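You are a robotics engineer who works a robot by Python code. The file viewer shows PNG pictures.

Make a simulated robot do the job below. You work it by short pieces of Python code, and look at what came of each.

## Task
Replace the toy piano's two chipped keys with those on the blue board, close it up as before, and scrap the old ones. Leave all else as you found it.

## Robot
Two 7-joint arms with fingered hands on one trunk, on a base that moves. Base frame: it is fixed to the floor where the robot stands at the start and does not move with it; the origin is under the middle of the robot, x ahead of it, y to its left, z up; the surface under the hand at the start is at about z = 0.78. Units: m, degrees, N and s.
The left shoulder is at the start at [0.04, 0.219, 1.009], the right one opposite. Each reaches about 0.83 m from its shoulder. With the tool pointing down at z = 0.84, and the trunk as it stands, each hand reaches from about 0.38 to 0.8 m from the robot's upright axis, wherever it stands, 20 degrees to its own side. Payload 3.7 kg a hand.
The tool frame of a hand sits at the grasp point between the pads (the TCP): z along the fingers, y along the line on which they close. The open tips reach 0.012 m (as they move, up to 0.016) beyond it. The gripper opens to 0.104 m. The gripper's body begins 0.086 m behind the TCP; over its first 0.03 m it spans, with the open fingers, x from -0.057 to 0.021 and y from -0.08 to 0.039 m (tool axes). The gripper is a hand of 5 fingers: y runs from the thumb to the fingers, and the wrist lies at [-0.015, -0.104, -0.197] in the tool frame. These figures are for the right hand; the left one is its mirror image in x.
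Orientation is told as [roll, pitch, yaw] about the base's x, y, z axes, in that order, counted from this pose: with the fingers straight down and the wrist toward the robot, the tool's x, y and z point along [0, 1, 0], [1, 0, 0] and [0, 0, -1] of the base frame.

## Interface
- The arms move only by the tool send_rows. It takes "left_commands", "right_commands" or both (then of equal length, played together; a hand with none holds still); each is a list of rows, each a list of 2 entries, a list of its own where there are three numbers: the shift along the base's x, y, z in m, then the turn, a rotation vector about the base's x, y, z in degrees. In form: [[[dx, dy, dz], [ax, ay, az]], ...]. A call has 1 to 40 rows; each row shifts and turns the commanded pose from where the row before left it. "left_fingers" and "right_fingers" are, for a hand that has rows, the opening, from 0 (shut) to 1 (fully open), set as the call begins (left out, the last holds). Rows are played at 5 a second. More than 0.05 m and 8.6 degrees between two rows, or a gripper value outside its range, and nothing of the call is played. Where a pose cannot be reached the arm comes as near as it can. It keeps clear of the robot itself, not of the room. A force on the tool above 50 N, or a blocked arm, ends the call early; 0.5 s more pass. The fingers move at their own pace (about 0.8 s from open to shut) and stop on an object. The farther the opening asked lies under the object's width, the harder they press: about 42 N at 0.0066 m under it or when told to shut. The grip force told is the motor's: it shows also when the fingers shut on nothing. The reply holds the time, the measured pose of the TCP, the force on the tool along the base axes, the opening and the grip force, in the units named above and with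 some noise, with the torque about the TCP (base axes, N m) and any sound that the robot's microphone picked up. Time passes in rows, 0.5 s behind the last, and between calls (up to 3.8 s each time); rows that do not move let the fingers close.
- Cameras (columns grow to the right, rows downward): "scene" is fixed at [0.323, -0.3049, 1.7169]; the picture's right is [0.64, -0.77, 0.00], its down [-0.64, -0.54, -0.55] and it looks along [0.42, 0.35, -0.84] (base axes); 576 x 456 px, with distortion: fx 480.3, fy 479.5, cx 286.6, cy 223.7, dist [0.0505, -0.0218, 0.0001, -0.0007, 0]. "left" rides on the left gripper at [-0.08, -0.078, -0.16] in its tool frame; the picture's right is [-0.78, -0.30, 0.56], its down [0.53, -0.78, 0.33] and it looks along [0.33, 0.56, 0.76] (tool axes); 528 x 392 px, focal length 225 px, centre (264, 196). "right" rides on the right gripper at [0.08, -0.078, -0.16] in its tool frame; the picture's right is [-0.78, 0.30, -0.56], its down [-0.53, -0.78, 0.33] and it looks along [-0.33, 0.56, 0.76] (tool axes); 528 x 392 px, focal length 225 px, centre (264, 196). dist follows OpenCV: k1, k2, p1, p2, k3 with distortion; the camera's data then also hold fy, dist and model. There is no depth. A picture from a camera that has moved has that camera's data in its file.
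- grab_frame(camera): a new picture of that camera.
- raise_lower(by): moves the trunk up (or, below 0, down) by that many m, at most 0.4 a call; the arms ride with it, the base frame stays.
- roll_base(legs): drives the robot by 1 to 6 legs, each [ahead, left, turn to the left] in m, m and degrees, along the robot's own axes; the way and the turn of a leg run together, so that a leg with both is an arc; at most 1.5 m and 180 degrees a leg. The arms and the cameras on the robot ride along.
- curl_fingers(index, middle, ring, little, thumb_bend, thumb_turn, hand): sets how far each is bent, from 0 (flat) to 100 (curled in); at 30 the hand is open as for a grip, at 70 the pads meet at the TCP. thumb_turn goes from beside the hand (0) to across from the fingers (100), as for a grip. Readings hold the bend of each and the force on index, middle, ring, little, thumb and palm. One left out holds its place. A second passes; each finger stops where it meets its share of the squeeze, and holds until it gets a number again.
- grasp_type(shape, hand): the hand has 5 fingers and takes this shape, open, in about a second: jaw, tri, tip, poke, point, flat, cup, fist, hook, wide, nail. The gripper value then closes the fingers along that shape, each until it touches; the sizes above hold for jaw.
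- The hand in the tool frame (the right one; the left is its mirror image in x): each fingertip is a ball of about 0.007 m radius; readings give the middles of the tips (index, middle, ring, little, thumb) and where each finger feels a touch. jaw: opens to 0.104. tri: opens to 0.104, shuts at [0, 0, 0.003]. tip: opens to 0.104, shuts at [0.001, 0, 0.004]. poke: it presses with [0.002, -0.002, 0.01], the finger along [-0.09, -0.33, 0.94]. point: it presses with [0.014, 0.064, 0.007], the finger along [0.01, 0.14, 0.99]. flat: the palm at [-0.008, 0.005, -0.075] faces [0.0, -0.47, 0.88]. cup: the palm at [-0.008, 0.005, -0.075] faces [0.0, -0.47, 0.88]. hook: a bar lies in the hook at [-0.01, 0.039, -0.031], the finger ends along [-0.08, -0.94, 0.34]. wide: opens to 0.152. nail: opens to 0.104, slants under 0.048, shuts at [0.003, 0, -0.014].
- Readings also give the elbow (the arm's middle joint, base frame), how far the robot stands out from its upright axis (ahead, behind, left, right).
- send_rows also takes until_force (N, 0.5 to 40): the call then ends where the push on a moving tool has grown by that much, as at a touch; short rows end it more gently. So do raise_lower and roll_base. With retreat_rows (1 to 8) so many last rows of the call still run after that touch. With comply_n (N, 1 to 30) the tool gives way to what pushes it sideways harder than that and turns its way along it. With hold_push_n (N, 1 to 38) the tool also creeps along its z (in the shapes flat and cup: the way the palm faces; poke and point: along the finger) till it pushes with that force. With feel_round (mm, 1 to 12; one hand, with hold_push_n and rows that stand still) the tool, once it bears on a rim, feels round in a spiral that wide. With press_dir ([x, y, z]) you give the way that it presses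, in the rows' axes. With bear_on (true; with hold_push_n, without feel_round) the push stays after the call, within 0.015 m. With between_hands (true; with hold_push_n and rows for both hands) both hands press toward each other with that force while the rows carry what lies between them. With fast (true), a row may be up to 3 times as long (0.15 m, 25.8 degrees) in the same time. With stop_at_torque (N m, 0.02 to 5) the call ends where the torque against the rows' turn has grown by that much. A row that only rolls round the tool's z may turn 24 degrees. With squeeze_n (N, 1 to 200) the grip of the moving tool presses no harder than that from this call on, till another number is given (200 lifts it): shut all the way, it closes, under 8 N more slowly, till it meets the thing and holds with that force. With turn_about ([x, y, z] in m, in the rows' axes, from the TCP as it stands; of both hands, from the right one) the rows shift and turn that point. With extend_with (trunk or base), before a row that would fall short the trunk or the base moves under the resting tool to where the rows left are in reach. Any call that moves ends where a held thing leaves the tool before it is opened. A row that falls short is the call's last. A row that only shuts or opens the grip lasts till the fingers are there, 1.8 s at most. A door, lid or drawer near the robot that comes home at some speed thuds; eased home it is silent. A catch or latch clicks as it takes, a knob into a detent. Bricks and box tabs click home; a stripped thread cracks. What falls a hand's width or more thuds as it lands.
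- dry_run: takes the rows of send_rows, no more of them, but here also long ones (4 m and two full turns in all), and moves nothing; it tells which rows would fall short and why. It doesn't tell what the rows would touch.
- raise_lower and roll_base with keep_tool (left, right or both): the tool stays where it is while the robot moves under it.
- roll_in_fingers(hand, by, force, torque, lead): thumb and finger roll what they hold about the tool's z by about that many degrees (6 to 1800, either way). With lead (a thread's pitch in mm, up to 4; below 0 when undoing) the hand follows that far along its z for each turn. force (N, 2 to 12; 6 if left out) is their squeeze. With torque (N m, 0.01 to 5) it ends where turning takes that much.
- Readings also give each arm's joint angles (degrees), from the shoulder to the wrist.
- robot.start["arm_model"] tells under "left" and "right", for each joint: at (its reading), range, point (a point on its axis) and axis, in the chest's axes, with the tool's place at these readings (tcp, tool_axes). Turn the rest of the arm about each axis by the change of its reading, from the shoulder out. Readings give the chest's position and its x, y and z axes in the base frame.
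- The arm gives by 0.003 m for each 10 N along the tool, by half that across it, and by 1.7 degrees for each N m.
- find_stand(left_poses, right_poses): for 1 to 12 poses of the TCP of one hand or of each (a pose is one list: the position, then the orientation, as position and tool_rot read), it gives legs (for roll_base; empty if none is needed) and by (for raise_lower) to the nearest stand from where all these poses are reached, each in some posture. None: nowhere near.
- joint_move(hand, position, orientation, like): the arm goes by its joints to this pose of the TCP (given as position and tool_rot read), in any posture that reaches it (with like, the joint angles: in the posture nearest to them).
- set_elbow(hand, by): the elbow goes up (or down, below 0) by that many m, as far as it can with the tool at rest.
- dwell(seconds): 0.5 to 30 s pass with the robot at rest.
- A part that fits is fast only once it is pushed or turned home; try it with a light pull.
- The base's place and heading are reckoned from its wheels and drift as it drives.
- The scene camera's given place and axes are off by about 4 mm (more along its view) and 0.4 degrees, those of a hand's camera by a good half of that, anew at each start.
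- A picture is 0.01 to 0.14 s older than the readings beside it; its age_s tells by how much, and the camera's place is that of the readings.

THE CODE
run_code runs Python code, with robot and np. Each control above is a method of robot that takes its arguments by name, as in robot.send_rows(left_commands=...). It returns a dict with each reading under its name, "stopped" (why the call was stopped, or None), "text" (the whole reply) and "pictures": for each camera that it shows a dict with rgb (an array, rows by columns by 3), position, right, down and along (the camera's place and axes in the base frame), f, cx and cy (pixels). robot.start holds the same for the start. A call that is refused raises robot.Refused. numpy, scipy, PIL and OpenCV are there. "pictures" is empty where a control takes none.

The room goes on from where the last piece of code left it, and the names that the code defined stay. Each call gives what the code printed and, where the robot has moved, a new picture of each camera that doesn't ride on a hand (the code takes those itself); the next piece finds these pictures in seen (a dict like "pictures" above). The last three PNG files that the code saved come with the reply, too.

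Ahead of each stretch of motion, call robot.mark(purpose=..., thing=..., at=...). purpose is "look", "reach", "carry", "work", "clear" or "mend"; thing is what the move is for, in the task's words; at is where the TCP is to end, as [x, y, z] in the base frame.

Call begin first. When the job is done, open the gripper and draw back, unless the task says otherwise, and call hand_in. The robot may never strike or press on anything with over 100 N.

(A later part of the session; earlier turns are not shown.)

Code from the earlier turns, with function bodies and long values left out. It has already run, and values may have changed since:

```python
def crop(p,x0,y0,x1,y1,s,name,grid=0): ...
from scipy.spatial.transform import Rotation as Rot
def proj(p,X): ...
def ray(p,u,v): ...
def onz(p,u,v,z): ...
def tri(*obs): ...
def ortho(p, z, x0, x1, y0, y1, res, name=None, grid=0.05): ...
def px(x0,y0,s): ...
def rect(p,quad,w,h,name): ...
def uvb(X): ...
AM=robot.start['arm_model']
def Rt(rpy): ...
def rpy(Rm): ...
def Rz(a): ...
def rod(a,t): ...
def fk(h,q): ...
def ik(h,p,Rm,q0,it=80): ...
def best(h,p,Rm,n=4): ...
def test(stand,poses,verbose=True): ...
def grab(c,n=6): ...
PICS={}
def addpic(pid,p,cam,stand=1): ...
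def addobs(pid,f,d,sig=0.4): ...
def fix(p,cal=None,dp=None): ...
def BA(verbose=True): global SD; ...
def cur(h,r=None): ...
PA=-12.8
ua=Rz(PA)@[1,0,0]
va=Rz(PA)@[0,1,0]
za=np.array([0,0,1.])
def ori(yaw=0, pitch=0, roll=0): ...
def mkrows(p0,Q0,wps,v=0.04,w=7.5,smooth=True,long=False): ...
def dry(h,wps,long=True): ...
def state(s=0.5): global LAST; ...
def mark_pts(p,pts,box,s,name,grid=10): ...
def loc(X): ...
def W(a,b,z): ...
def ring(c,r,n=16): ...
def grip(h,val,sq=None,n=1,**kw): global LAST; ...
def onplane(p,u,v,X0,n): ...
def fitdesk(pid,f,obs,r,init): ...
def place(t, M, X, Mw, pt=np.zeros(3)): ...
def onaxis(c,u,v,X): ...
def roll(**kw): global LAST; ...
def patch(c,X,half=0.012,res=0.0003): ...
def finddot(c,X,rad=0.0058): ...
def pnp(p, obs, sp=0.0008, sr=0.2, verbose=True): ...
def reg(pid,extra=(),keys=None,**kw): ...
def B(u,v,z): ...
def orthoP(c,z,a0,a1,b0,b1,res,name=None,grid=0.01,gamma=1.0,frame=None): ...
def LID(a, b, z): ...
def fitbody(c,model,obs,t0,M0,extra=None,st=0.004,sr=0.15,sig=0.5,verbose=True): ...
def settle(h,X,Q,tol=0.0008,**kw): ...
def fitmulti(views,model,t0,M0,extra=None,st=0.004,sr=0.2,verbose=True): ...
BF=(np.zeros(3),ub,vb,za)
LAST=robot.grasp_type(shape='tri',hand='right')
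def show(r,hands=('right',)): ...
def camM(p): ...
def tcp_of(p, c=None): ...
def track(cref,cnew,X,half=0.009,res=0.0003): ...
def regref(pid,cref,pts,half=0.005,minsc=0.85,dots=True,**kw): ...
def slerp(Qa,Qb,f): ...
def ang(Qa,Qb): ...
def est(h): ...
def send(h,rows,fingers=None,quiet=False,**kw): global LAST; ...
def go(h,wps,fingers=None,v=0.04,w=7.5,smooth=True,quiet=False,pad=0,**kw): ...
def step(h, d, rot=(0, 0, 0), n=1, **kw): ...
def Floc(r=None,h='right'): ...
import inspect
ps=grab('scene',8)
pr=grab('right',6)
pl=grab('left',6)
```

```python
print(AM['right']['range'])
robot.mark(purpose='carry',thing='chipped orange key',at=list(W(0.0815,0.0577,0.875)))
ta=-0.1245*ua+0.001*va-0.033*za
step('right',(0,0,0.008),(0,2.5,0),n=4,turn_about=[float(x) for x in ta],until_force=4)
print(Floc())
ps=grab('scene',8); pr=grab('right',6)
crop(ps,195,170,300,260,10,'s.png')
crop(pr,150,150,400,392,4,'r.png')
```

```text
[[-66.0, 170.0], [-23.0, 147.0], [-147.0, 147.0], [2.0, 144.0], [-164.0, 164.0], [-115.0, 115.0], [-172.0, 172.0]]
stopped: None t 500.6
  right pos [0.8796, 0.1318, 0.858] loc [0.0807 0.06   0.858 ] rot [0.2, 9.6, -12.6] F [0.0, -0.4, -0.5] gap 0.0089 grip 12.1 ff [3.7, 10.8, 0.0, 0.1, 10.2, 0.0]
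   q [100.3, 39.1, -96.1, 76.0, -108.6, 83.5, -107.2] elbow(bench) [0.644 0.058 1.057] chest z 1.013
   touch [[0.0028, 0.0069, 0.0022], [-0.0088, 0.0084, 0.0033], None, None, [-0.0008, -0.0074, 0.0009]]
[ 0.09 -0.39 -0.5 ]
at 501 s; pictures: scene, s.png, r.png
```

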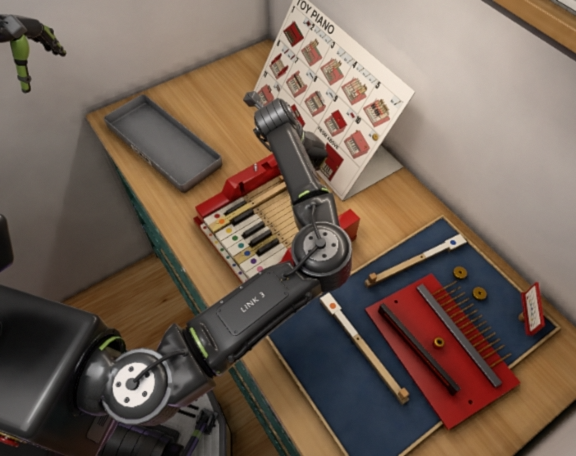

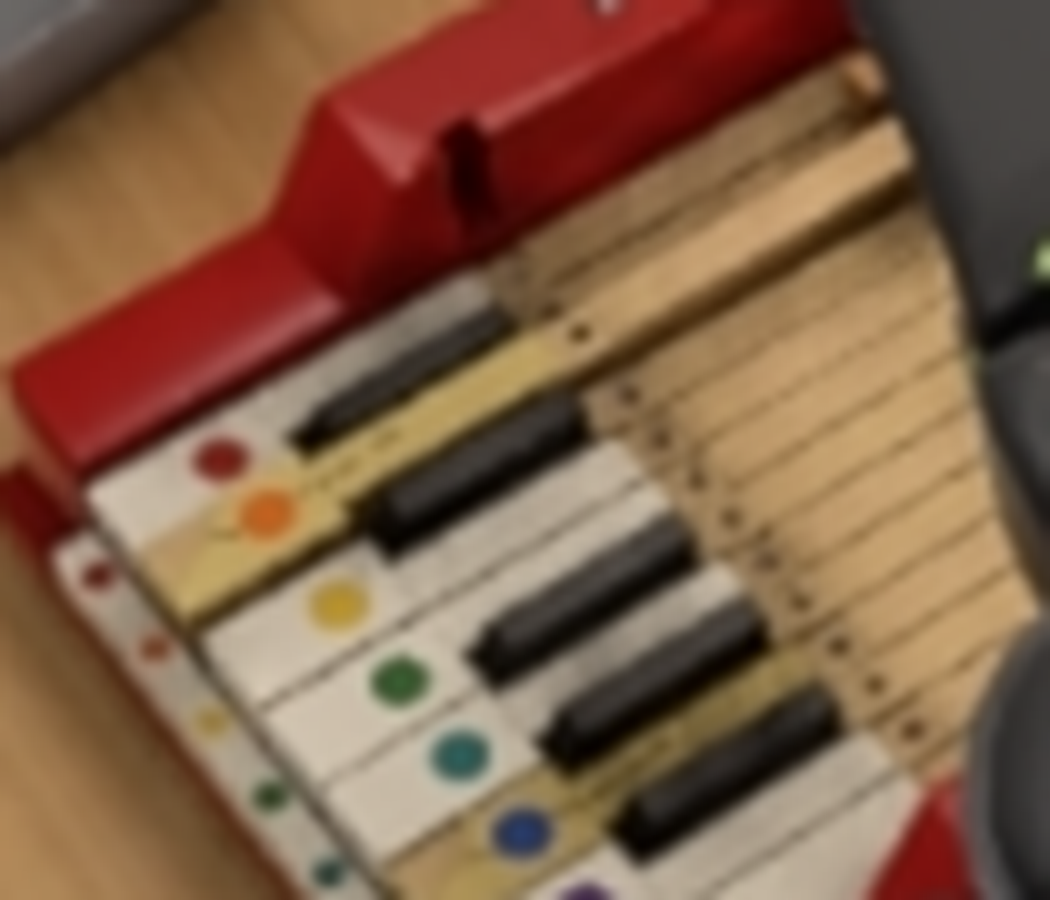

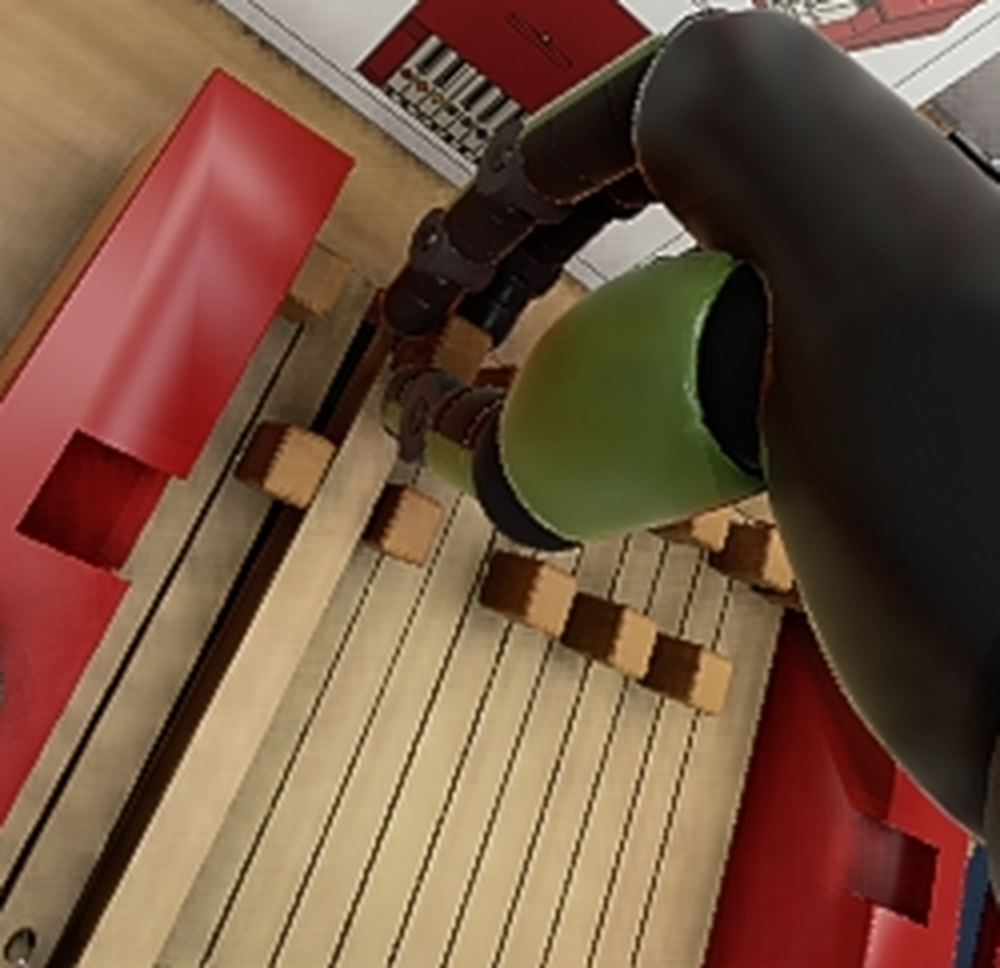

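```python
robot.mark(purpose='carry',thing='chipped orange key',at=list(W(0.081,0.058,0.882)))
step('right',(0,-0.0007,0.022),(0,0.5,0),n=6,turn_about=[float(x) for x in ta],until_force=4)
print(Floc())
ps=grab('scene',8); pr=grab('right',6)
crop(ps,195,150,300,260,9,'s.png')
crop(pr,150,150,400,392,4,'r.png')
```

```text
stopped: None t 502.9
  right pos [0.8791, 0.1304, 0.8807] loc [0.0805 0.0585 0.8807] rot [0.0, 10.4, -12.8] F [-0.7, 1.0, 0.2] gap 0.0085 grip 11.8 ff [0.8, 9.4, 0.1, 0.1, 9.2, 0.0]
   q [102.0, 38.4, -95.2, 74.0, -106.7, 85.7, -109.4] elbow(bench) [0.643 0.06  1.064] chest z 1.013
   touch [[0.0026, 0.0042, 0.002], [-0.0059, 0.0084, 0.0066], None, None, [-0.001, -0.0047, 0.0018]]
[-0.9   0.82  0.2 ]
at 503 s; pictures: scene, s.png, r.png
```

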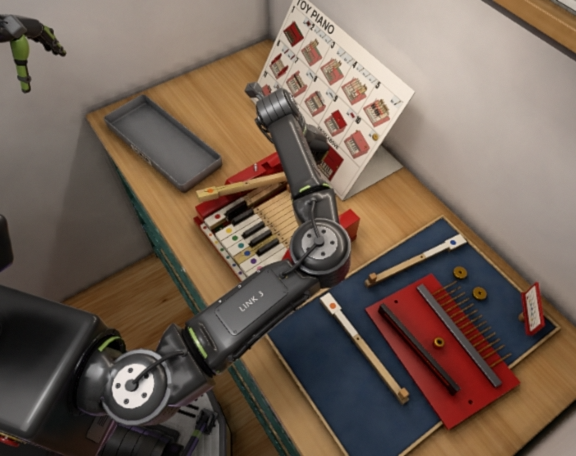

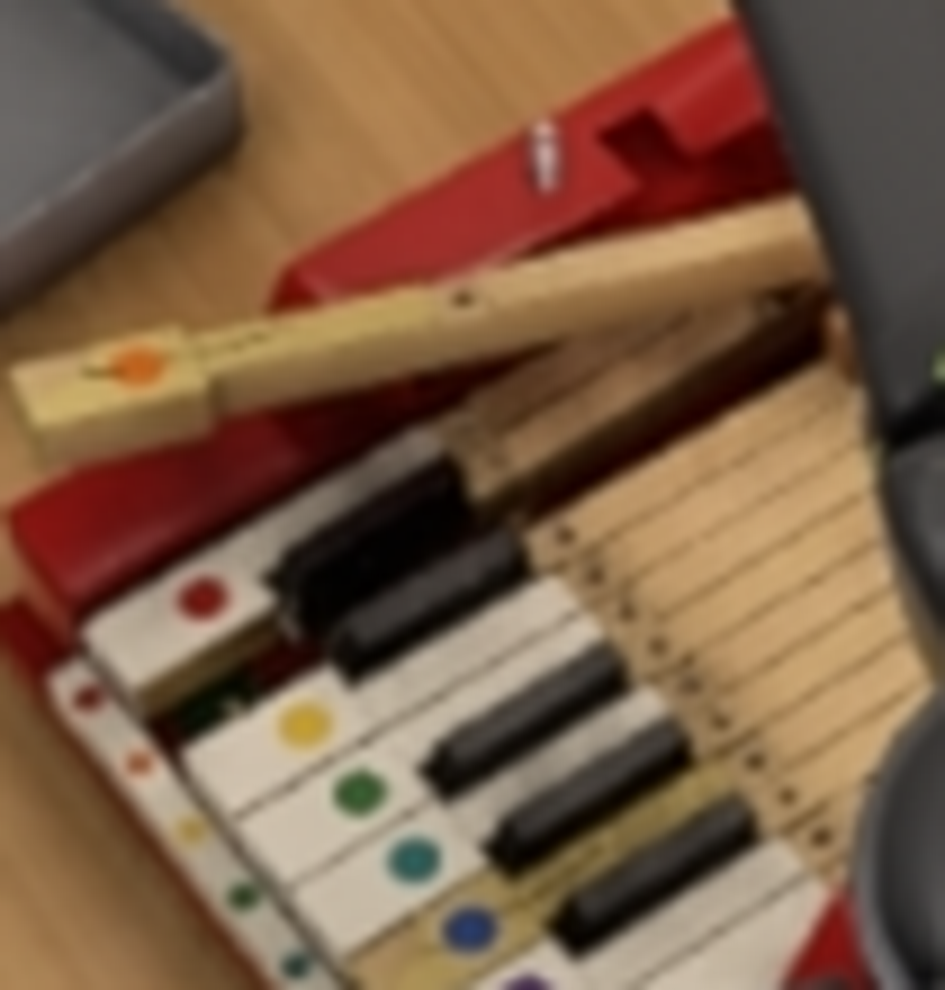

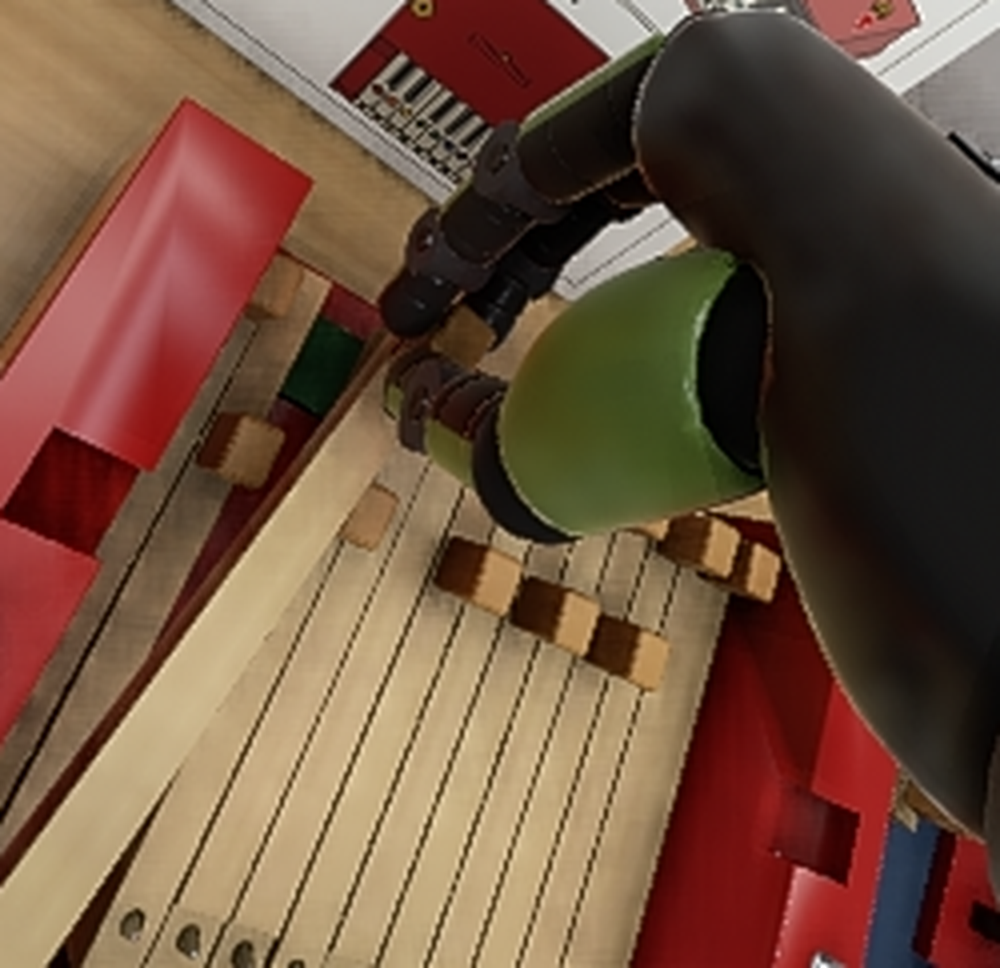

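```python
addpic('S54',ps,'scene'); addpic('R54',pr,'right')
cs=fix(PICS['S54']); cr=fix(PICS['R54'])
g=px(195,150,9)
KM={'dot':(-0.0813,0,0),'hole':(0,0,0),'hfl':(-0.110,0.01135,0),'hfr':(-0.110,-0.01135,0),'hrl':(-0.068,0.01135,0),'hrr':(-0.068,-0.01135,0),'hfrb':(-0.110,-0.01135,-0.0135),'hrrb':(-0.068,-0.01135,-0.0135),
'ham':(0.1275,0,0.0212)}
KM={k:np.array(v) for k,v in KM.items()}
obs={'dot':g(138,367),'hole':g(462,299),'hfl':g(10,365),'hfr':g(38,418),'hrl':g(183,326),'hrr':g(207,375),'hfrb':g(52,464),'hrrb':g(215,420)}
pt,Qt=cur('right')
hamW=pt+Qt@np.array([-0.002,0,-0.004])
t,M=fitmulti([(cs,obs,0.4)],KM,W(-0.0447,0.08,0.86),Rz(PA-10),extra=lambda t,M:(t+M@KM['ham']-hamW)/0.002,st=0.03,sr=0.5)
for k in KM: print(k,loc(t+M@KM[k]).round(4))
print(LAST['right_fingertips'])
crop(pr,230,200,320,290,10,'r.png')
```

```text
res/sig [ 1.  -0.7  1.  -1.1 -0.4 -0.  -0.3 -0.6 -0.6  0.7  1.3  0.8 -2.9 -0.1 -0.1  1.5  0.   0.   0.9 -0.4  0.5 -0.1  0.9  0.1 -0. ] 
 origin [-0.0439  0.0816  0.8856] rot [-16.97   9.49 -13.6 ] sd [2.4 2.4 4.1] [2.5 1.7 1.5]
dot [-0.1219  0.1004  0.899 ]
hole [-0.0439  0.0816  0.8856]
hfl [-0.1474  0.1178  0.9004]
hfr [-0.1514  0.0964  0.907 ]
hrl [-0.1071  0.108   0.8935]
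hrr [-0.1111  0.0867  0.9   ]
hfrb [-0.1544  0.0931  0.8942]
hrrb [-0.1141  0.0833  0.8873]
ham [0.083  0.0572 0.8846]
[[0.0085, 0.0061, 0.0027], [-0.0088, 0.0118, 0.004], [-0.0251, -0.0048, -0.0648], [-0.0371, -0.0063, -0.0707], [0.0002, -0.0094, 0.0025]]
at 503 s; pictures: r.png
```

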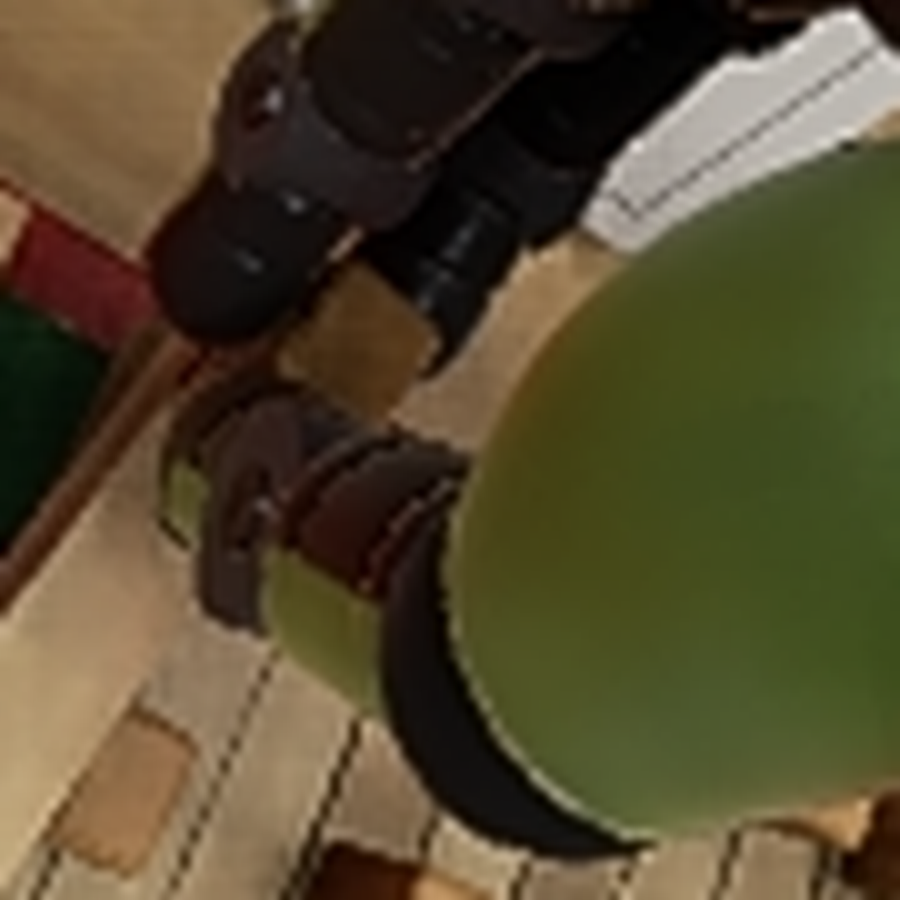

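```python
def linedist(c,P0,P1,q):
    a=proj(c,P0); b=proj(c,P1); d=(b-a)/np.linalg.norm(b-a); return d[0]*(q[1]-a[1])-d[1]*(q[0]-a[0])
g4=px(150,150,4); g10=px(230,200,10)
EL=[g4(0,885),g4(200,608),g4(385,352)]; ER=[g4(45,965),g4(220,700),g4(375,470)]
def ex(t,M):
    o=list((t+M@KM['ham']-hamW)/0.004)
    for q in EL: o.append(linedist(cr,t+M@np.array([0.02,0.0066,0]),t+M@np.array([0.11,0.0066,0]),q)/0.7)
    for q in ER: o.append(linedist(cr,t+M@np.array([0.02,-0.0066,0]),t+M@np.array([0.11,-0.0066,0]),q)/0.7)
    o+=list((proj(cr,t+M@KM['ham'])-g10(358,340))/0.7)
    return np.array(o)
t,M=fitmulti([(cs,obs,0.4)],KM,t,M,extra=ex,st=0.03,sr=0.5)
tk=Qt.T@(t-pt); Mk=Qt.T@M
print('ham in tool',tk+Mk@KM['ham'])
for k in KM: print(k,loc(t+M@KM[k]).round(4))
for c_ in [(0.715,0.535),(0.585,0.505)]: print(loc(B(*c_,0.8)))
Mw=Rz(PA+8)@Rot.from_euler('x',-5,degrees=True).as_matrix()
Pp,Qp=place(tk,Mk,B(0.80,0.505,0.785+0.0135+0.0212),Mw,KM['ham'])
print(loc(Pp),rpy(Qp))
for k in ['hfl','hfr','hole']: print(k,uvb(Pp+Qp@(tk+Mk@KM[k])))
dry('right',[(pt+[0,0,0.04],Qt),(Pp+[0,0,0.11],Qp),(Pp,Qp)])
orthoP(fix(PICS['S54']),0.785,0.47,0.92,0.35,0.65,0.0005,'o.png',0.02,frame=BF)
```

```text
res/sig [ 1.2 -0.8  0.9 -2.8  0.1 -0.8  0.   1.1 -0.4 -0.9  1.2  1.7 -2.6  0.2 -0.2  1.1  0.1  0.1 -0.1  0.2 -0.2 -0.   1.   0.3  0.2  0.8  0.1 -0.6 -0.
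 -0.9 -0.7 -1.9 -0. ] 
 origin [-0.0412  0.0862  0.8811] rot [-10.35   7.36 -14.02] sd [0.3 0.3 0.8] [1.8 1.  0.3]
ham in tool [ 0.0001  0.0035 -0.0055]
dot [-0.1195  0.1058  0.8915]
hole [-0.0412  0.0862  0.8811]
hfl [-0.1446  0.1235  0.8932]
hfr [-0.1495  0.1017  0.8972]
hrl [-0.1042  0.1135  0.8878]
hrr [-0.1091  0.0917  0.8918]
hfrb [-0.1518  0.0998  0.884 ]
hrrb [-0.1113  0.0897  0.8787]
ham [0.085  0.0586 0.8855]
[-0.0129  0.2438  0.8   ]
[-0.1439  0.2188  0.8   ]
[0.0674 0.2093 0.8143] [3.4217 1.9665 9.2433]
hfl [0.565 0.472 0.798]
hfr [0.569 0.45  0.8  ]
hole [0.675 0.481 0.799]
every row is in reach
right fingertips at the last pose, as now bent (base frame): [[0.904, 0.289, 0.812], [0.913, 0.273, 0.809], [0.902, 0.25, 0.878], [0.903, 0.238, 0.883], [0.891, 0.278, 0.813]]
at 503 s; pictures: scene, o.png
```

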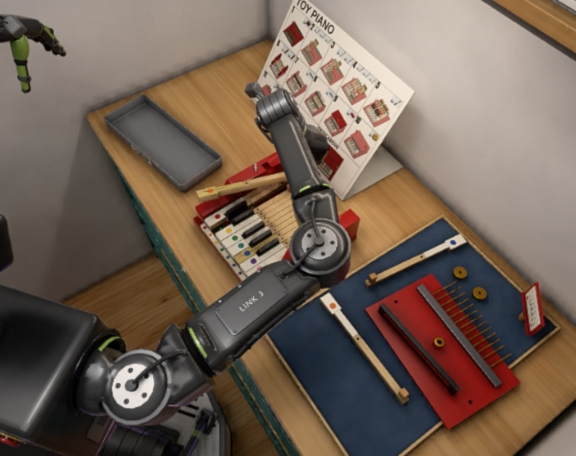

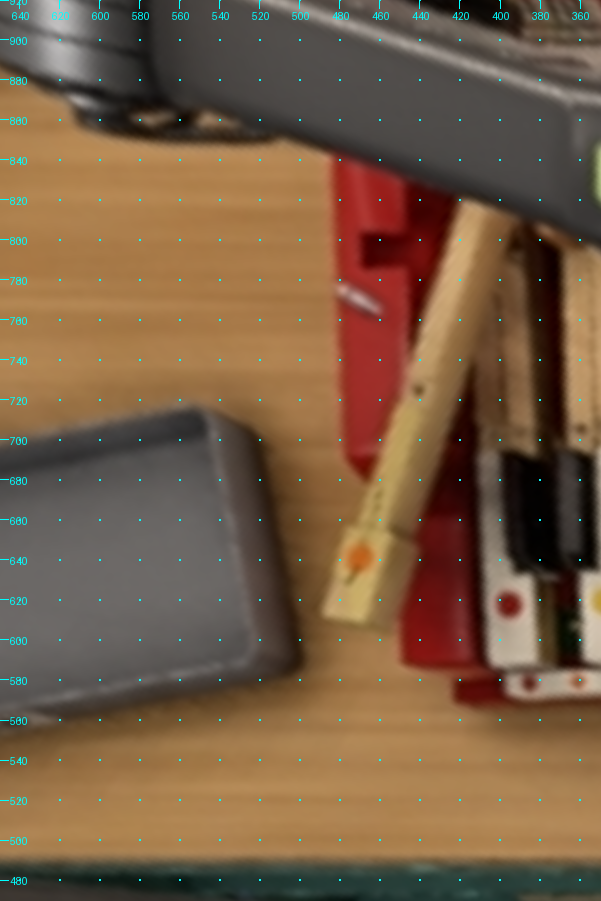

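```python
robot.mark(purpose='carry',thing='chipped orange key',at=list(Pp))
go('right',[(pt+[0,0,0.045],Qt,0.012),(Pp+[0,0,0.115],Qp,0.018),(Pp+[0,0,0.025],Qp,0.018)],w=3)
ps=grab('scene',8); pr=grab('right',6)
addpic('S55',ps,'scene'); addpic('R55',pr,'right')
crop(ps,170,130,290,240,8,'s.png')
crop(pr,0,0,528,392,2,'r.png')
print(LAST['right_fingertips'])
```

```text
stopped: None t 507.1
  right pos [0.8988, 0.2784, 0.8401] loc [0.0669 0.2072 0.8401] rot [3.6, 2.0, 9.0] F [-0.3, -0.5, 0.2] gap 0.009 grip 12.6 ff [1.2, 9.0, 0.0, 0.0, 9.4, 0.0]
   q [95.0, 21.5, -94.3, 60.7, -112.2, 67.0, -120.7] elbow(bench) [0.63  0.155 1.04 ] chest z 1.0137
   touch [[0.0016, 0.002, 0.0012], [-0.0082, 0.0085, 0.0064], None, None, [-0.0019, -0.0053, 0.0004]]
[[0.0084, 0.0033, 0.0014], [-0.0093, 0.0107, 0.0036], [-0.0251, -0.0048, -0.0648], [-0.0371, -0.0063, -0.0707], [-0.0007, -0.0087, 0.0019]]
at 507 s; pictures: scene, s.png, r.png
```

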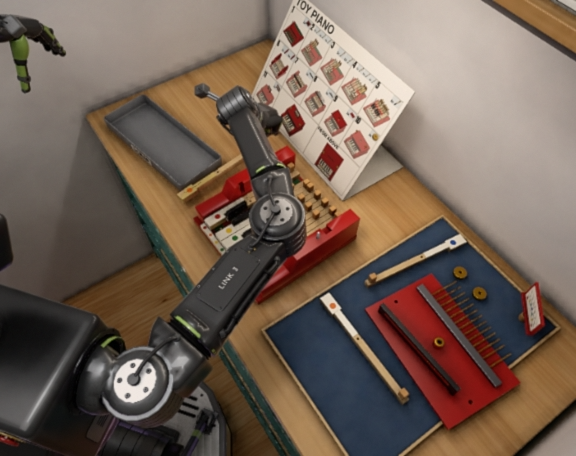

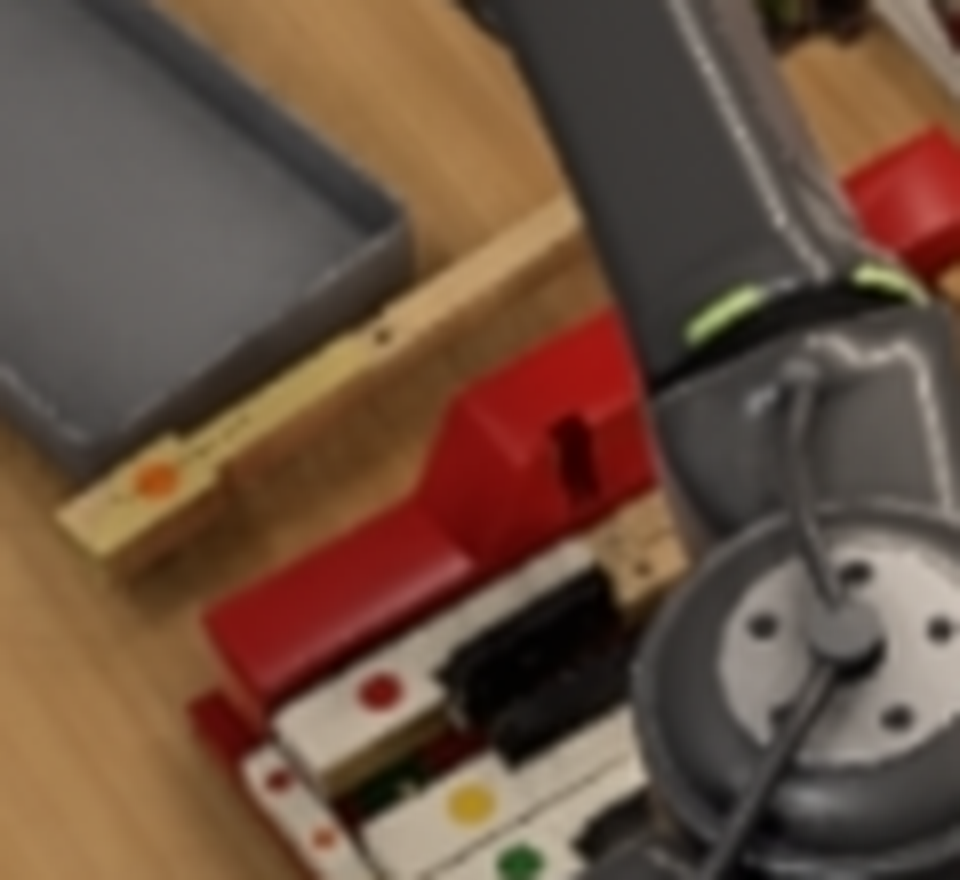

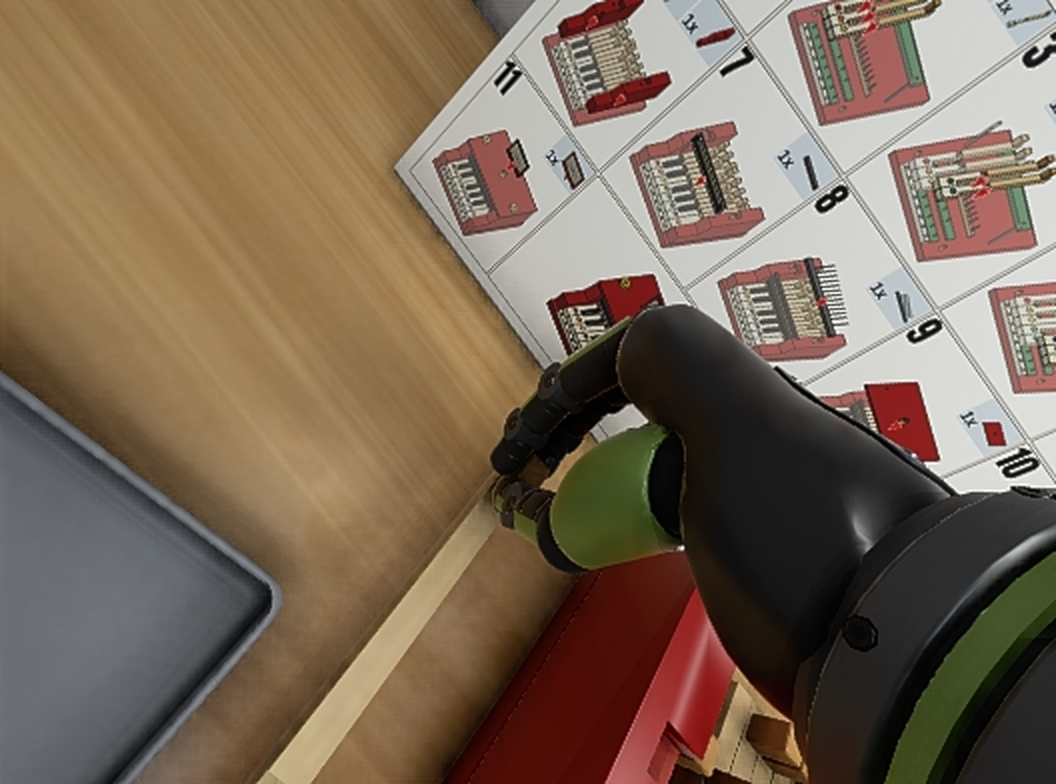

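```python
cs=fix(PICS['S55']); cr=fix(PICS['R55']); g=px(170,130,8); g2=px(0,0,2)
obs={'dot':g(157,480),'hole':g(381,335),'hfl':g(57,515),'hfr':g(100,556),'hrl':g(172,433),'hrr':g(215,474)}
pt,Qt=cur('right'); hamW=pt+Qt@(tk+Mk@KM['ham'])
EL=[g2(275,778),g2(480,502)]; ER=[g2(313,778),g2(496,528)]
def ex(t,M):
    o=list((t+M@KM['ham']-hamW)/0.002)
    for q in EL: o.append(linedist(cr,t+M@np.array([0.02,0.0066,0]),t+M@np.array([0.11,0.0066,0]),q)/0.8)
    for q in ER: o.append(linedist(cr,t+M@np.array([0.02,-0.0066,0]),t+M@np.array([0.11,-0.0066,0]),q)/0.8)
    return np.array(o)
t,M=fitmulti([(cs,obs,0.4)],KM,pt+Qt@tk,Qt@Mk,extra=ex,st=0.03,sr=0.3)
for k in KM: print(k,uvb(t+M@KM[k]))
```

```text
res/sig [ 0.4  0.1  0.2 -0.4 -1.1 -0.4 -0.3 -0.4  0.3  0.9  1.1  0.5 -0.   0.   0.  -0.1  0.  -0.1 -0.8 -0.8  0.1  4.5  0.9 -3.8 -0.4] 
 origin [-0.0574  0.1904  0.8259] rot [-7.34  0.58  6.03] sd [0.9 0.8 1.4] [3.  0.8 0.5]
dot [0.592 0.468 0.827]
hole [0.673 0.48  0.826]
hfl [0.562 0.475 0.826]
hfr [0.565 0.453 0.828]
hrl [0.604 0.481 0.825]
hrr [0.607 0.459 0.828]
hfrb [0.565 0.451 0.815]
hrrb [0.607 0.457 0.815]
ham [0.799 0.501 0.846]
at 507 s; pictures: none, as the robot has not moved
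```

```python
robot.mark(purpose='carry',thing='chipped orange key',at=list(pt-[0,0,0.028]))
step('right',(0,0,-0.030),n=7,until_force=2.5)
print(Floc())
```

```text
stopped: stopped in row 7 (right hand): the force on the tool changed by as much as was asked; the commanded pose now lies on the row's line, as far along as the tool got t 509.3
  right pos [0.8994, 0.2788, 0.8129] loc [0.0674 0.2077 0.8129] rot [3.5, 1.9, 9.1] F [-0.2, -0.5, 0.7] gap 0.009 grip 12.3 ff [0.6, 9.9, 0.0, 0.1, 9.8, 0.0]
   q [92.5, 21.5, -95.3, 60.7, -114.0, 64.6, -119.2] elbow(bench) [0.631 0.157 1.028] chest z 1.0137
   touch [[0.0022, 0.0011, 0.0021], [-0.0079, 0.0072, 0.0061], None, None, [-0.0031, -0.0059, 0.0006]]
[-0.08 -0.53  0.7 ]
at 509 s; pictures: scene
```

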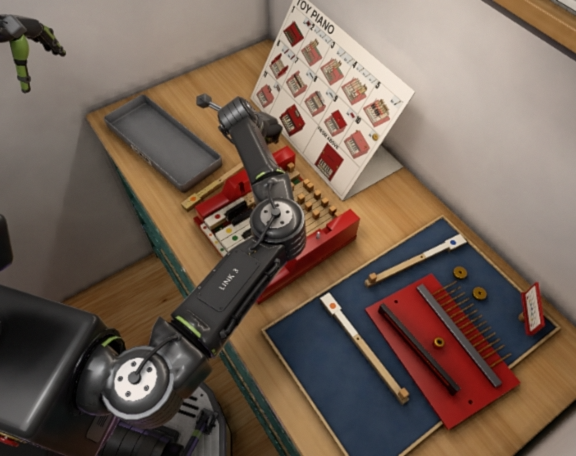

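```python
def chest(r=None):
    r=r or LAST; return np.array(r['chest position']),np.array(r['chest axes']).T
cp,CR=chest()
q_now=np.array(LAST['right_joint angles'])
print('check',CR@fk('right',q_now)[0]+cp,cur('right')[0])
def ikw(P,Q,q0,h='right',dz=0,it=80):
    c=cp+[0,0,dz]
    q,e,m,pts=ik(h,CR.T@(P-c),CR.T@Q,q0,it); return q,e,m,CR@pts[3]+c
qa=q_now.copy(); qb=np.array([100,45,-90,85,70,-85,70.])
Og=np.array([0.657,-0.2265,0.80]); Bg=np.array([0.876,-0.1845,0.80])
for nm,P,yaws in [('Opick',Og,[-4.5,175.5]),('Bpick',Bg,[-101,79]),('Dplace',W(-0.015,0.0585,0.84),[90,-90]),('Aplace',W(-0.015,-0.037,0.84),[90,-90]),('Aham',W(0.083,-0.037,0.845),[0])]:
    for y in yaws:
        for q0,b in ((qa,'a'),(qb,'b')):
            q,e,m,el=ikw(P,ori(y),q0); print(nm,y,b,'err %.3f m %.0f'%(e,m),np.round(q).astype(int),uvb(el))
```

```text
check [0.8972 0.2772 0.8138] [0.8994 0.2788 0.8129]
Opick -4.5 a err 0.000 m 11 [  64  123  -80  133 -123   53 -112] [ 0.388 -0.255  1.085]
Opick -4.5 b err 0.000 m 11 [ 74 122 -85 133  57 -57  64] [ 0.384 -0.261  1.059]
Opick 175.5 a err 0.599 m 2 [  60   52  -33   18  -55  113 -169] [ 0.624 -0.031  0.927]
Opick 175.5 b err 0.013 m 1 [  77   88  -80   85  113 -114 -139] [ 0.545 -0.185  1.011]
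Bpick -101 a err 0.000 m 9 [  98   48 -113   47 -102  106  -49] [0.644 0.008 1.037]
Bpick -101 b err 0.000 m 6 [  94   49 -104   47   72 -109  130] [0.644 0.005 1.026]
Bpick 79 a err 0.338 m 1 [  83   53  -56   12  -80   88 -171] [ 0.639 -0.022  1.   ]
Bpick 79 b err 0.000 m 35 [ 70  69 -58  48 111 -80 -69] [ 0.604 -0.107  0.98 ]
Dplace 90 a err 0.104 m 1 [  73   51  -59   90  -89   72 -171] [ 0.636 -0.013  0.96 ]
Dplace 90 b err 0.000 m 49 [ 79  54 -70  91  96 -66 -20] [ 0.637 -0.024  0.983]
Dplace -90 a err 0.000 m 4 [ 108   14 -123   59  -72  111  -19] [0.605 0.183 1.098]
Dplace -90 b err 0.000 m 4 [ 108   14 -123   59  109 -111  161] [0.605 0.183 1.099]
Aplace 90 a err 0.128 m 1 [  57   62  -40   98  -86   78 -171] [ 0.609 -0.084  0.941]
Aplace 90 b err 0.000 m 45 [ 77  70 -69  99 104 -66 -29] [ 0.606 -0.105  0.992]
Aplace -90 a err 0.000 m 6 [ 114   32 -125   82  -75  109  -14] [0.628 0.086 1.116]
Aplace -90 b err 0.000 m 7 [ 115   31 -127   82  106 -107  165] [0.626 0.089 1.122]
Aham 0 a err 0.000 m 35 [ 100   57  -99   97 -121   80 -102] [ 0.632 -0.042  1.045]
Aham 0 b err 0.000 m 31 [ 92  58 -87  97  56 -84  76] [ 0.634 -0.041  1.021]
at 509 s; pictures: none, as the robot has not moved
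```

```python
pt,Qt=cur('right')
robot.mark(purpose='clear',thing='chipped orange key',at=list(pt+[0,0,0.14]))
grip('right',0.28,n=2)
go('right',[(pt+[0,0,0.03],None,0.015),(W(0.04,0.17,0.96),ori(15,0),0.04)])
ps=grab('scene',10); addpic('S56',ps,'scene'); cs=fix(PICS['S56'])
crop(ps,170,130,290,240,8,'s.png')
crop(ps,305,280,425,410,8,'s2.png')
crop(ps,355,220,485,300,8,'s3.png')
```

```text
stopped: None t 510.8
  right pos [0.8993, 0.2789, 0.8126] loc [0.0673 0.2078 0.8126] rot [3.6, 1.9, 9.1] F [0.01, 0.08, 0.45] gap 0.0302 grip 0.0 ff [0.0, 0.0, 0.0, 0.1, 0.0, 0.1]
   q [92.5, 21.5, -95.3, 60.7, -113.9, 64.6, -119.3] elbow(bench) [0.628 0.156 1.024] chest z 1.0137
   tips [[0.0087, 0.0215, 0.0034], [-0.0086, 0.0218, 0.0039], [-0.0247, -0.0075, -0.0556], [-0.0365, -0.0088, -0.0619], [-0.0005, -0.0226, 0.0027]]
stopped: None t 512.7
  right pos [0.8648, 0.247, 0.9585] loc [0.0407 0.1691 0.9585] rot [0.1, 0.0, 2.5] F [-0.1, -0.2, 0.7] gap 0.0302 grip 0.1 ff [0.1, 0.0, 0.0, 0.0, 0.0, 0.1]
   q [107.7, 24.8, -92.9, 70.5, -110.0, 83.9, -114.6] elbow(bench) [0.626 0.128 1.103] chest z 1.0137
at 513 s; pictures: scene, s.png, s2.png, s3.png
```

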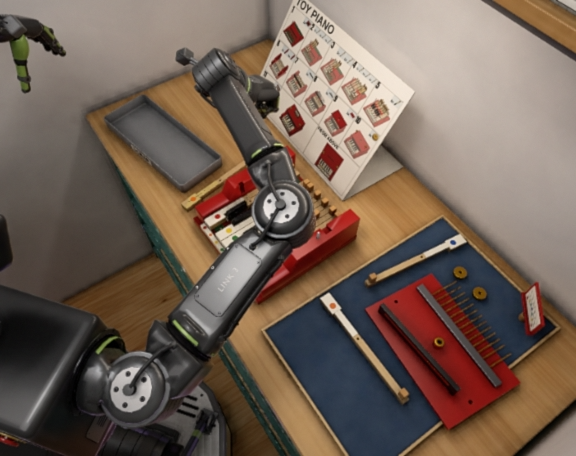

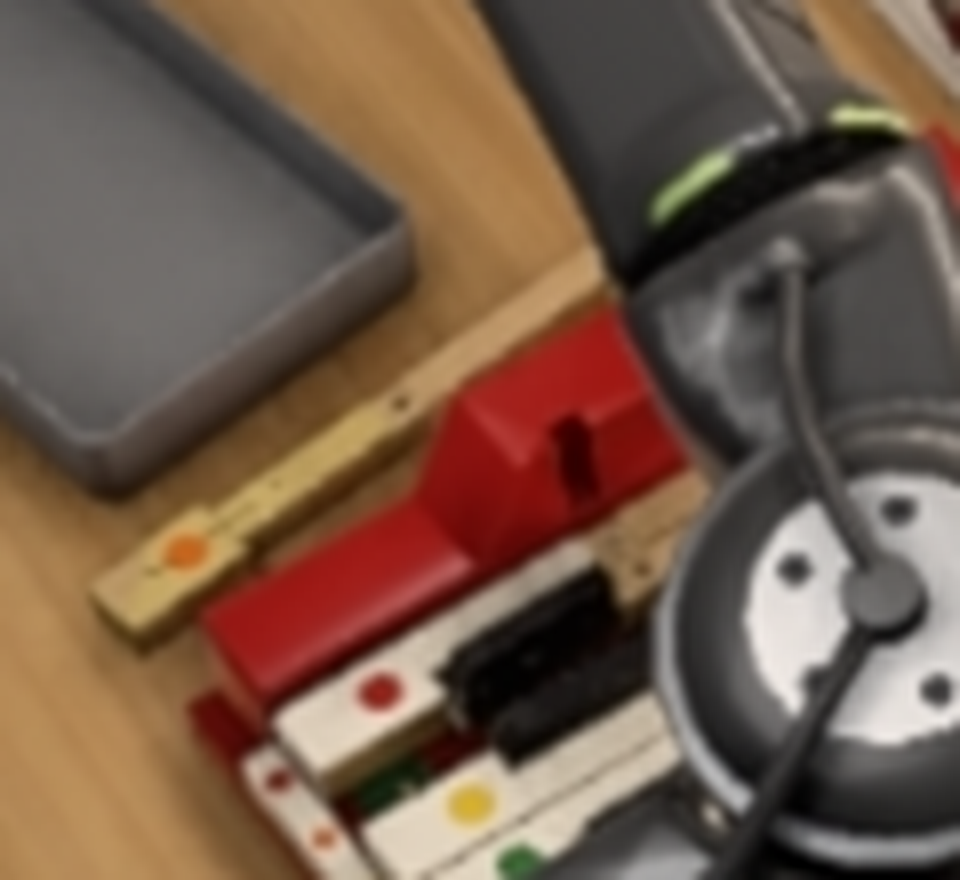

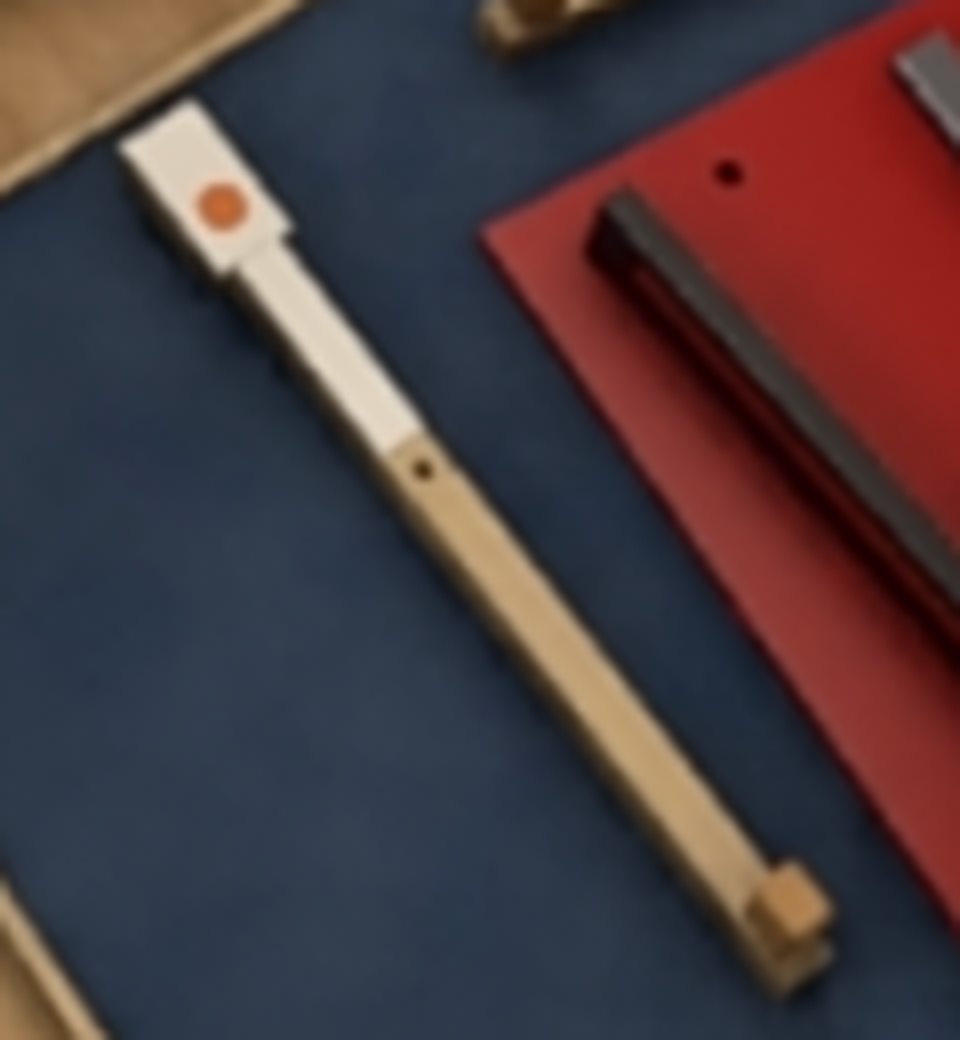

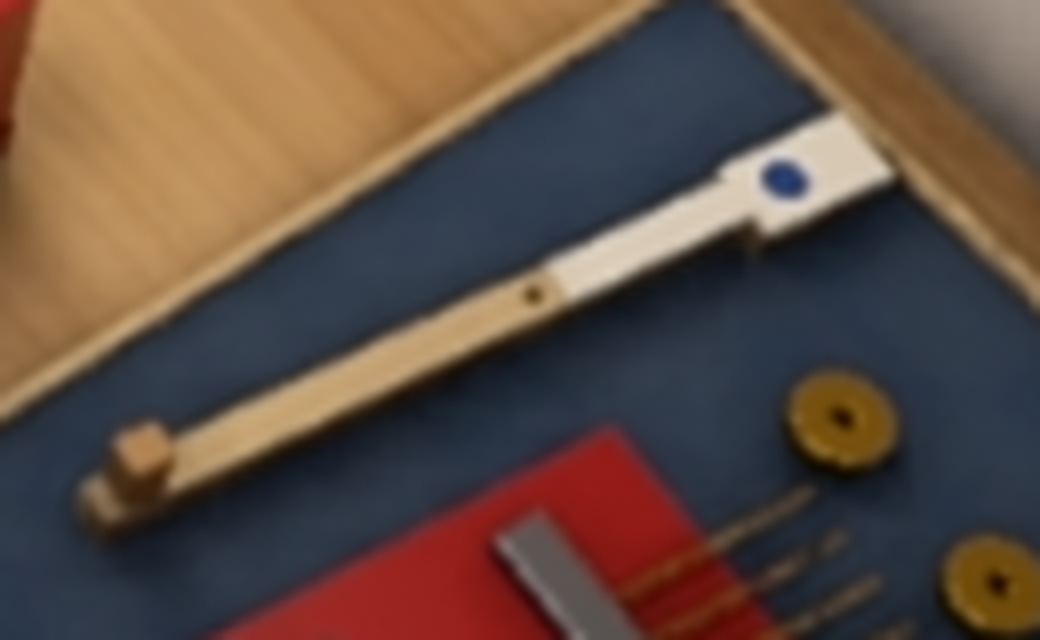

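```python
g=px(305,280,8)
oN={'dot':g(223,207),'hole':g(423,469),'hfl':g(194,99),'hfr':g(119,146),'hrl':g(292,226),'hrr':g(218,275),'ham':g(791,899)}
for k,q in oN.items(): print(k,onz(cs,*q,0.8035+KM[k][2]).round(4))
flat=lambda z:(lambda t,M: np.r_[M[2,:2]/0.003,(t[2]-z)/0.0007])
tO,MO=fitmulti([(cs,oN,0.25)],KM,np.array([0.664,-0.198,0.8035]),Rz(-107.3),extra=flat(0.8035),st=0.01,sr=0.2)
print(tO,MO[:,0])
g=px(170,130,8)
oD={'dot':g(186,552),'hole':g(401,402),'hfl':g(92,595),'hfr':g(137,637),'hrl':g(203,503),'hrr':g(248,545)}
tD,MD=fitmulti([(cs,oD,0.3)],KM,W(-0.057,0.19,0.799),Rz(PA+6),extra=flat(0.7995),st=0.01,sr=0.2)
print(uvb(tD))
yO=np.degrees(np.arctan2(MO[1,0],MO[0,0]))-PA; print('key yaw',yO)
Gp=tO+MO@np.array([0.030,0,0.0005]); Qg=ori(yO+90)
pre=Gp+[0,0,0.09]
q1,e,m,el=ikw(pre,Qg,np.array([74,110,-85,125,57,-57,64.])); print(q1.round(),e,m,uvb(el))
q0=np.array(LAST['right_joint angles'])
for f in np.linspace(0,1,11):
    q=q0+f*(q1-q0); t_,Q_,pts,_=fk('right',q); P=CR@t_+cp; Q_=CR@Q_
    print(round(f,1),'tcp',uvb(P),'cam',uvb(P+Q_@np.array([0.08,-0.078,-0.16])),'wrist',uvb(CR@pts[5]+cp),'elb',uvb(CR@pts[3]+cp))
```

```text
dot [ 0.6886 -0.121   0.8035]
hole [ 0.6658 -0.1997  0.8035]
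hfl [ 0.7075 -0.0971  0.8035]
hfr [ 0.6845 -0.0906  0.8035]
hrl [ 0.6958 -0.1374  0.8035]
hrr [ 0.6731 -0.1312  0.8035]
ham [ 0.6308 -0.3222  0.8247]
res/sig [ 0.2  1.  -0.1 -0.3 -0.9  0.5  1.  -0.7 -0.6  0.4  0.4 -0.8  0.   0.   0.2 -0.2  0.   0.  -0.   0.1 -0.1  0.1  0.1] 
 origin [-0.0543 -0.3105  0.8036] rot [  0.01   0.01 -93.14] sd [0.3 0.2 0.7] [0.2 0.2 0.2]
[ 0.6658 -0.1996  0.8036] [-0.2746 -0.9615 -0.0002]
res/sig [ 1.7  1.  -0.3 -1.1 -1.7 -2.6  0.3 -1.3 -1.1  1.5  1.   2.3 -0.1 -0.4  0.  -0.  -0.   0.2  0.1 -0.1 -0. ] 
 origin [-0.0573  0.1857  0.7995] rot [-0.01 -0.02  8.71] sd [0.5 0.9 0.7] [0.2 0.2 0.6]
[0.673 0.475 0.799]
key yaw -93.14026431936661
[ 75. 124. -65. 130.  76. -70.  51.] 2.562678265435457e-16 13.79692260058232 [ 0.375 -0.262  1.063]
0.0 tcp [0.768 0.46  0.959] cam [0.67  0.513 1.119] wrist [0.673 0.414 1.157] elb [0.624 0.13  1.103]
0.1 tcp [0.731 0.483 0.955] cam [0.712 0.464 1.148] wrist [0.707 0.359 1.139] elb [0.638 0.079 1.082]
0.2 tcp [0.712 0.486 1.   ] cam [0.769 0.391 1.16 ] wrist [0.73  0.3   1.122] elb [0.643 0.027 1.062]
0.3 tcp [0.73  0.46  1.066] cam [0.821 0.304 1.139] wrist [0.743 0.24  1.107] elb [ 0.637 -0.026  1.044]
0.4 tcp [0.78  0.4   1.121] cam [0.845 0.218 1.091] wrist [0.746 0.18  1.094] elb [ 0.621 -0.077  1.03 ]
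0.5 tcp [0.841 0.314 1.14 ] cam [0.829 0.15  1.036] wrist [0.739 0.123 1.084] elb [ 0.595 -0.125  1.021]
0.6 tcp [0.886 0.216 1.118] cam [0.781 0.104 0.998] wrist [0.722 0.07  1.078] elb [ 0.562 -0.168  1.018]
0.7 tcp [0.897 0.122 1.065] cam [0.722 0.078 0.99 ] wrist [0.697 0.023 1.077] elb [ 0.521 -0.205  1.02 ]
0.8 tcp [0.865 0.044 0.998] cam [0.671 0.063 1.008] wrist [ 0.665 -0.015  1.079] elb [ 0.475 -0.233  1.029]
0.9 tcp [ 0.794 -0.014  0.937] cam [0.638 0.049 1.035] wrist [ 0.629 -0.044  1.084] elb [ 0.426 -0.253  1.044]
1.0 tcp [ 0.694 -0.05   0.894] cam [0.618 0.031 1.054] wrist [ 0.59  -0.064  1.091] elb [ 0.375 -0.262  1.063]
at 513 s; pictures: none, as the robot has not moved
```

```python
robot.mark(purpose='reach',thing='new orange key',at=list(Gp))
pre=Gp+[0,0,0.075]
LAST=robot.joint_move(hand='right',position=[float(x) for x in pre],orientation=[float(x) for x in rpy(Qg)],like=[75,122,-70,130,70,-68,55])
show(LAST)
pr=grab('right',8); addpic('R57',pr,'right'); cr=fix(PICS['R57'])
mark_pts(cr,[tO+MO@KM[k] for k in oN]+[tO+MO@np.array([x,y,0]) for x in (0.03,0.06,0.09) for y in (-0.0066,0.0066)],(0,0,528,392),2,'r.png',grid=50)
```

```text
stopped: None t 518.1
  right pos [0.6582, -0.2283, 0.8793] loc [-0.0554 -0.3402  0.8793] rot [0.1, -0.1, -16.0] F [0.1, 0.5, 0.8] gap 0.0303 grip 0.0 ff [0.0, 0.0, 0.1, 0.0, 0.1, 0.1]
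   q [74.0, 124.4, -67.8, 131.4, 73.6, -66.4, 53.4] elbow(bench) [ 0.369 -0.26   1.069] chest z 1.0156
at 518 s; pictures: scene, r.png
```

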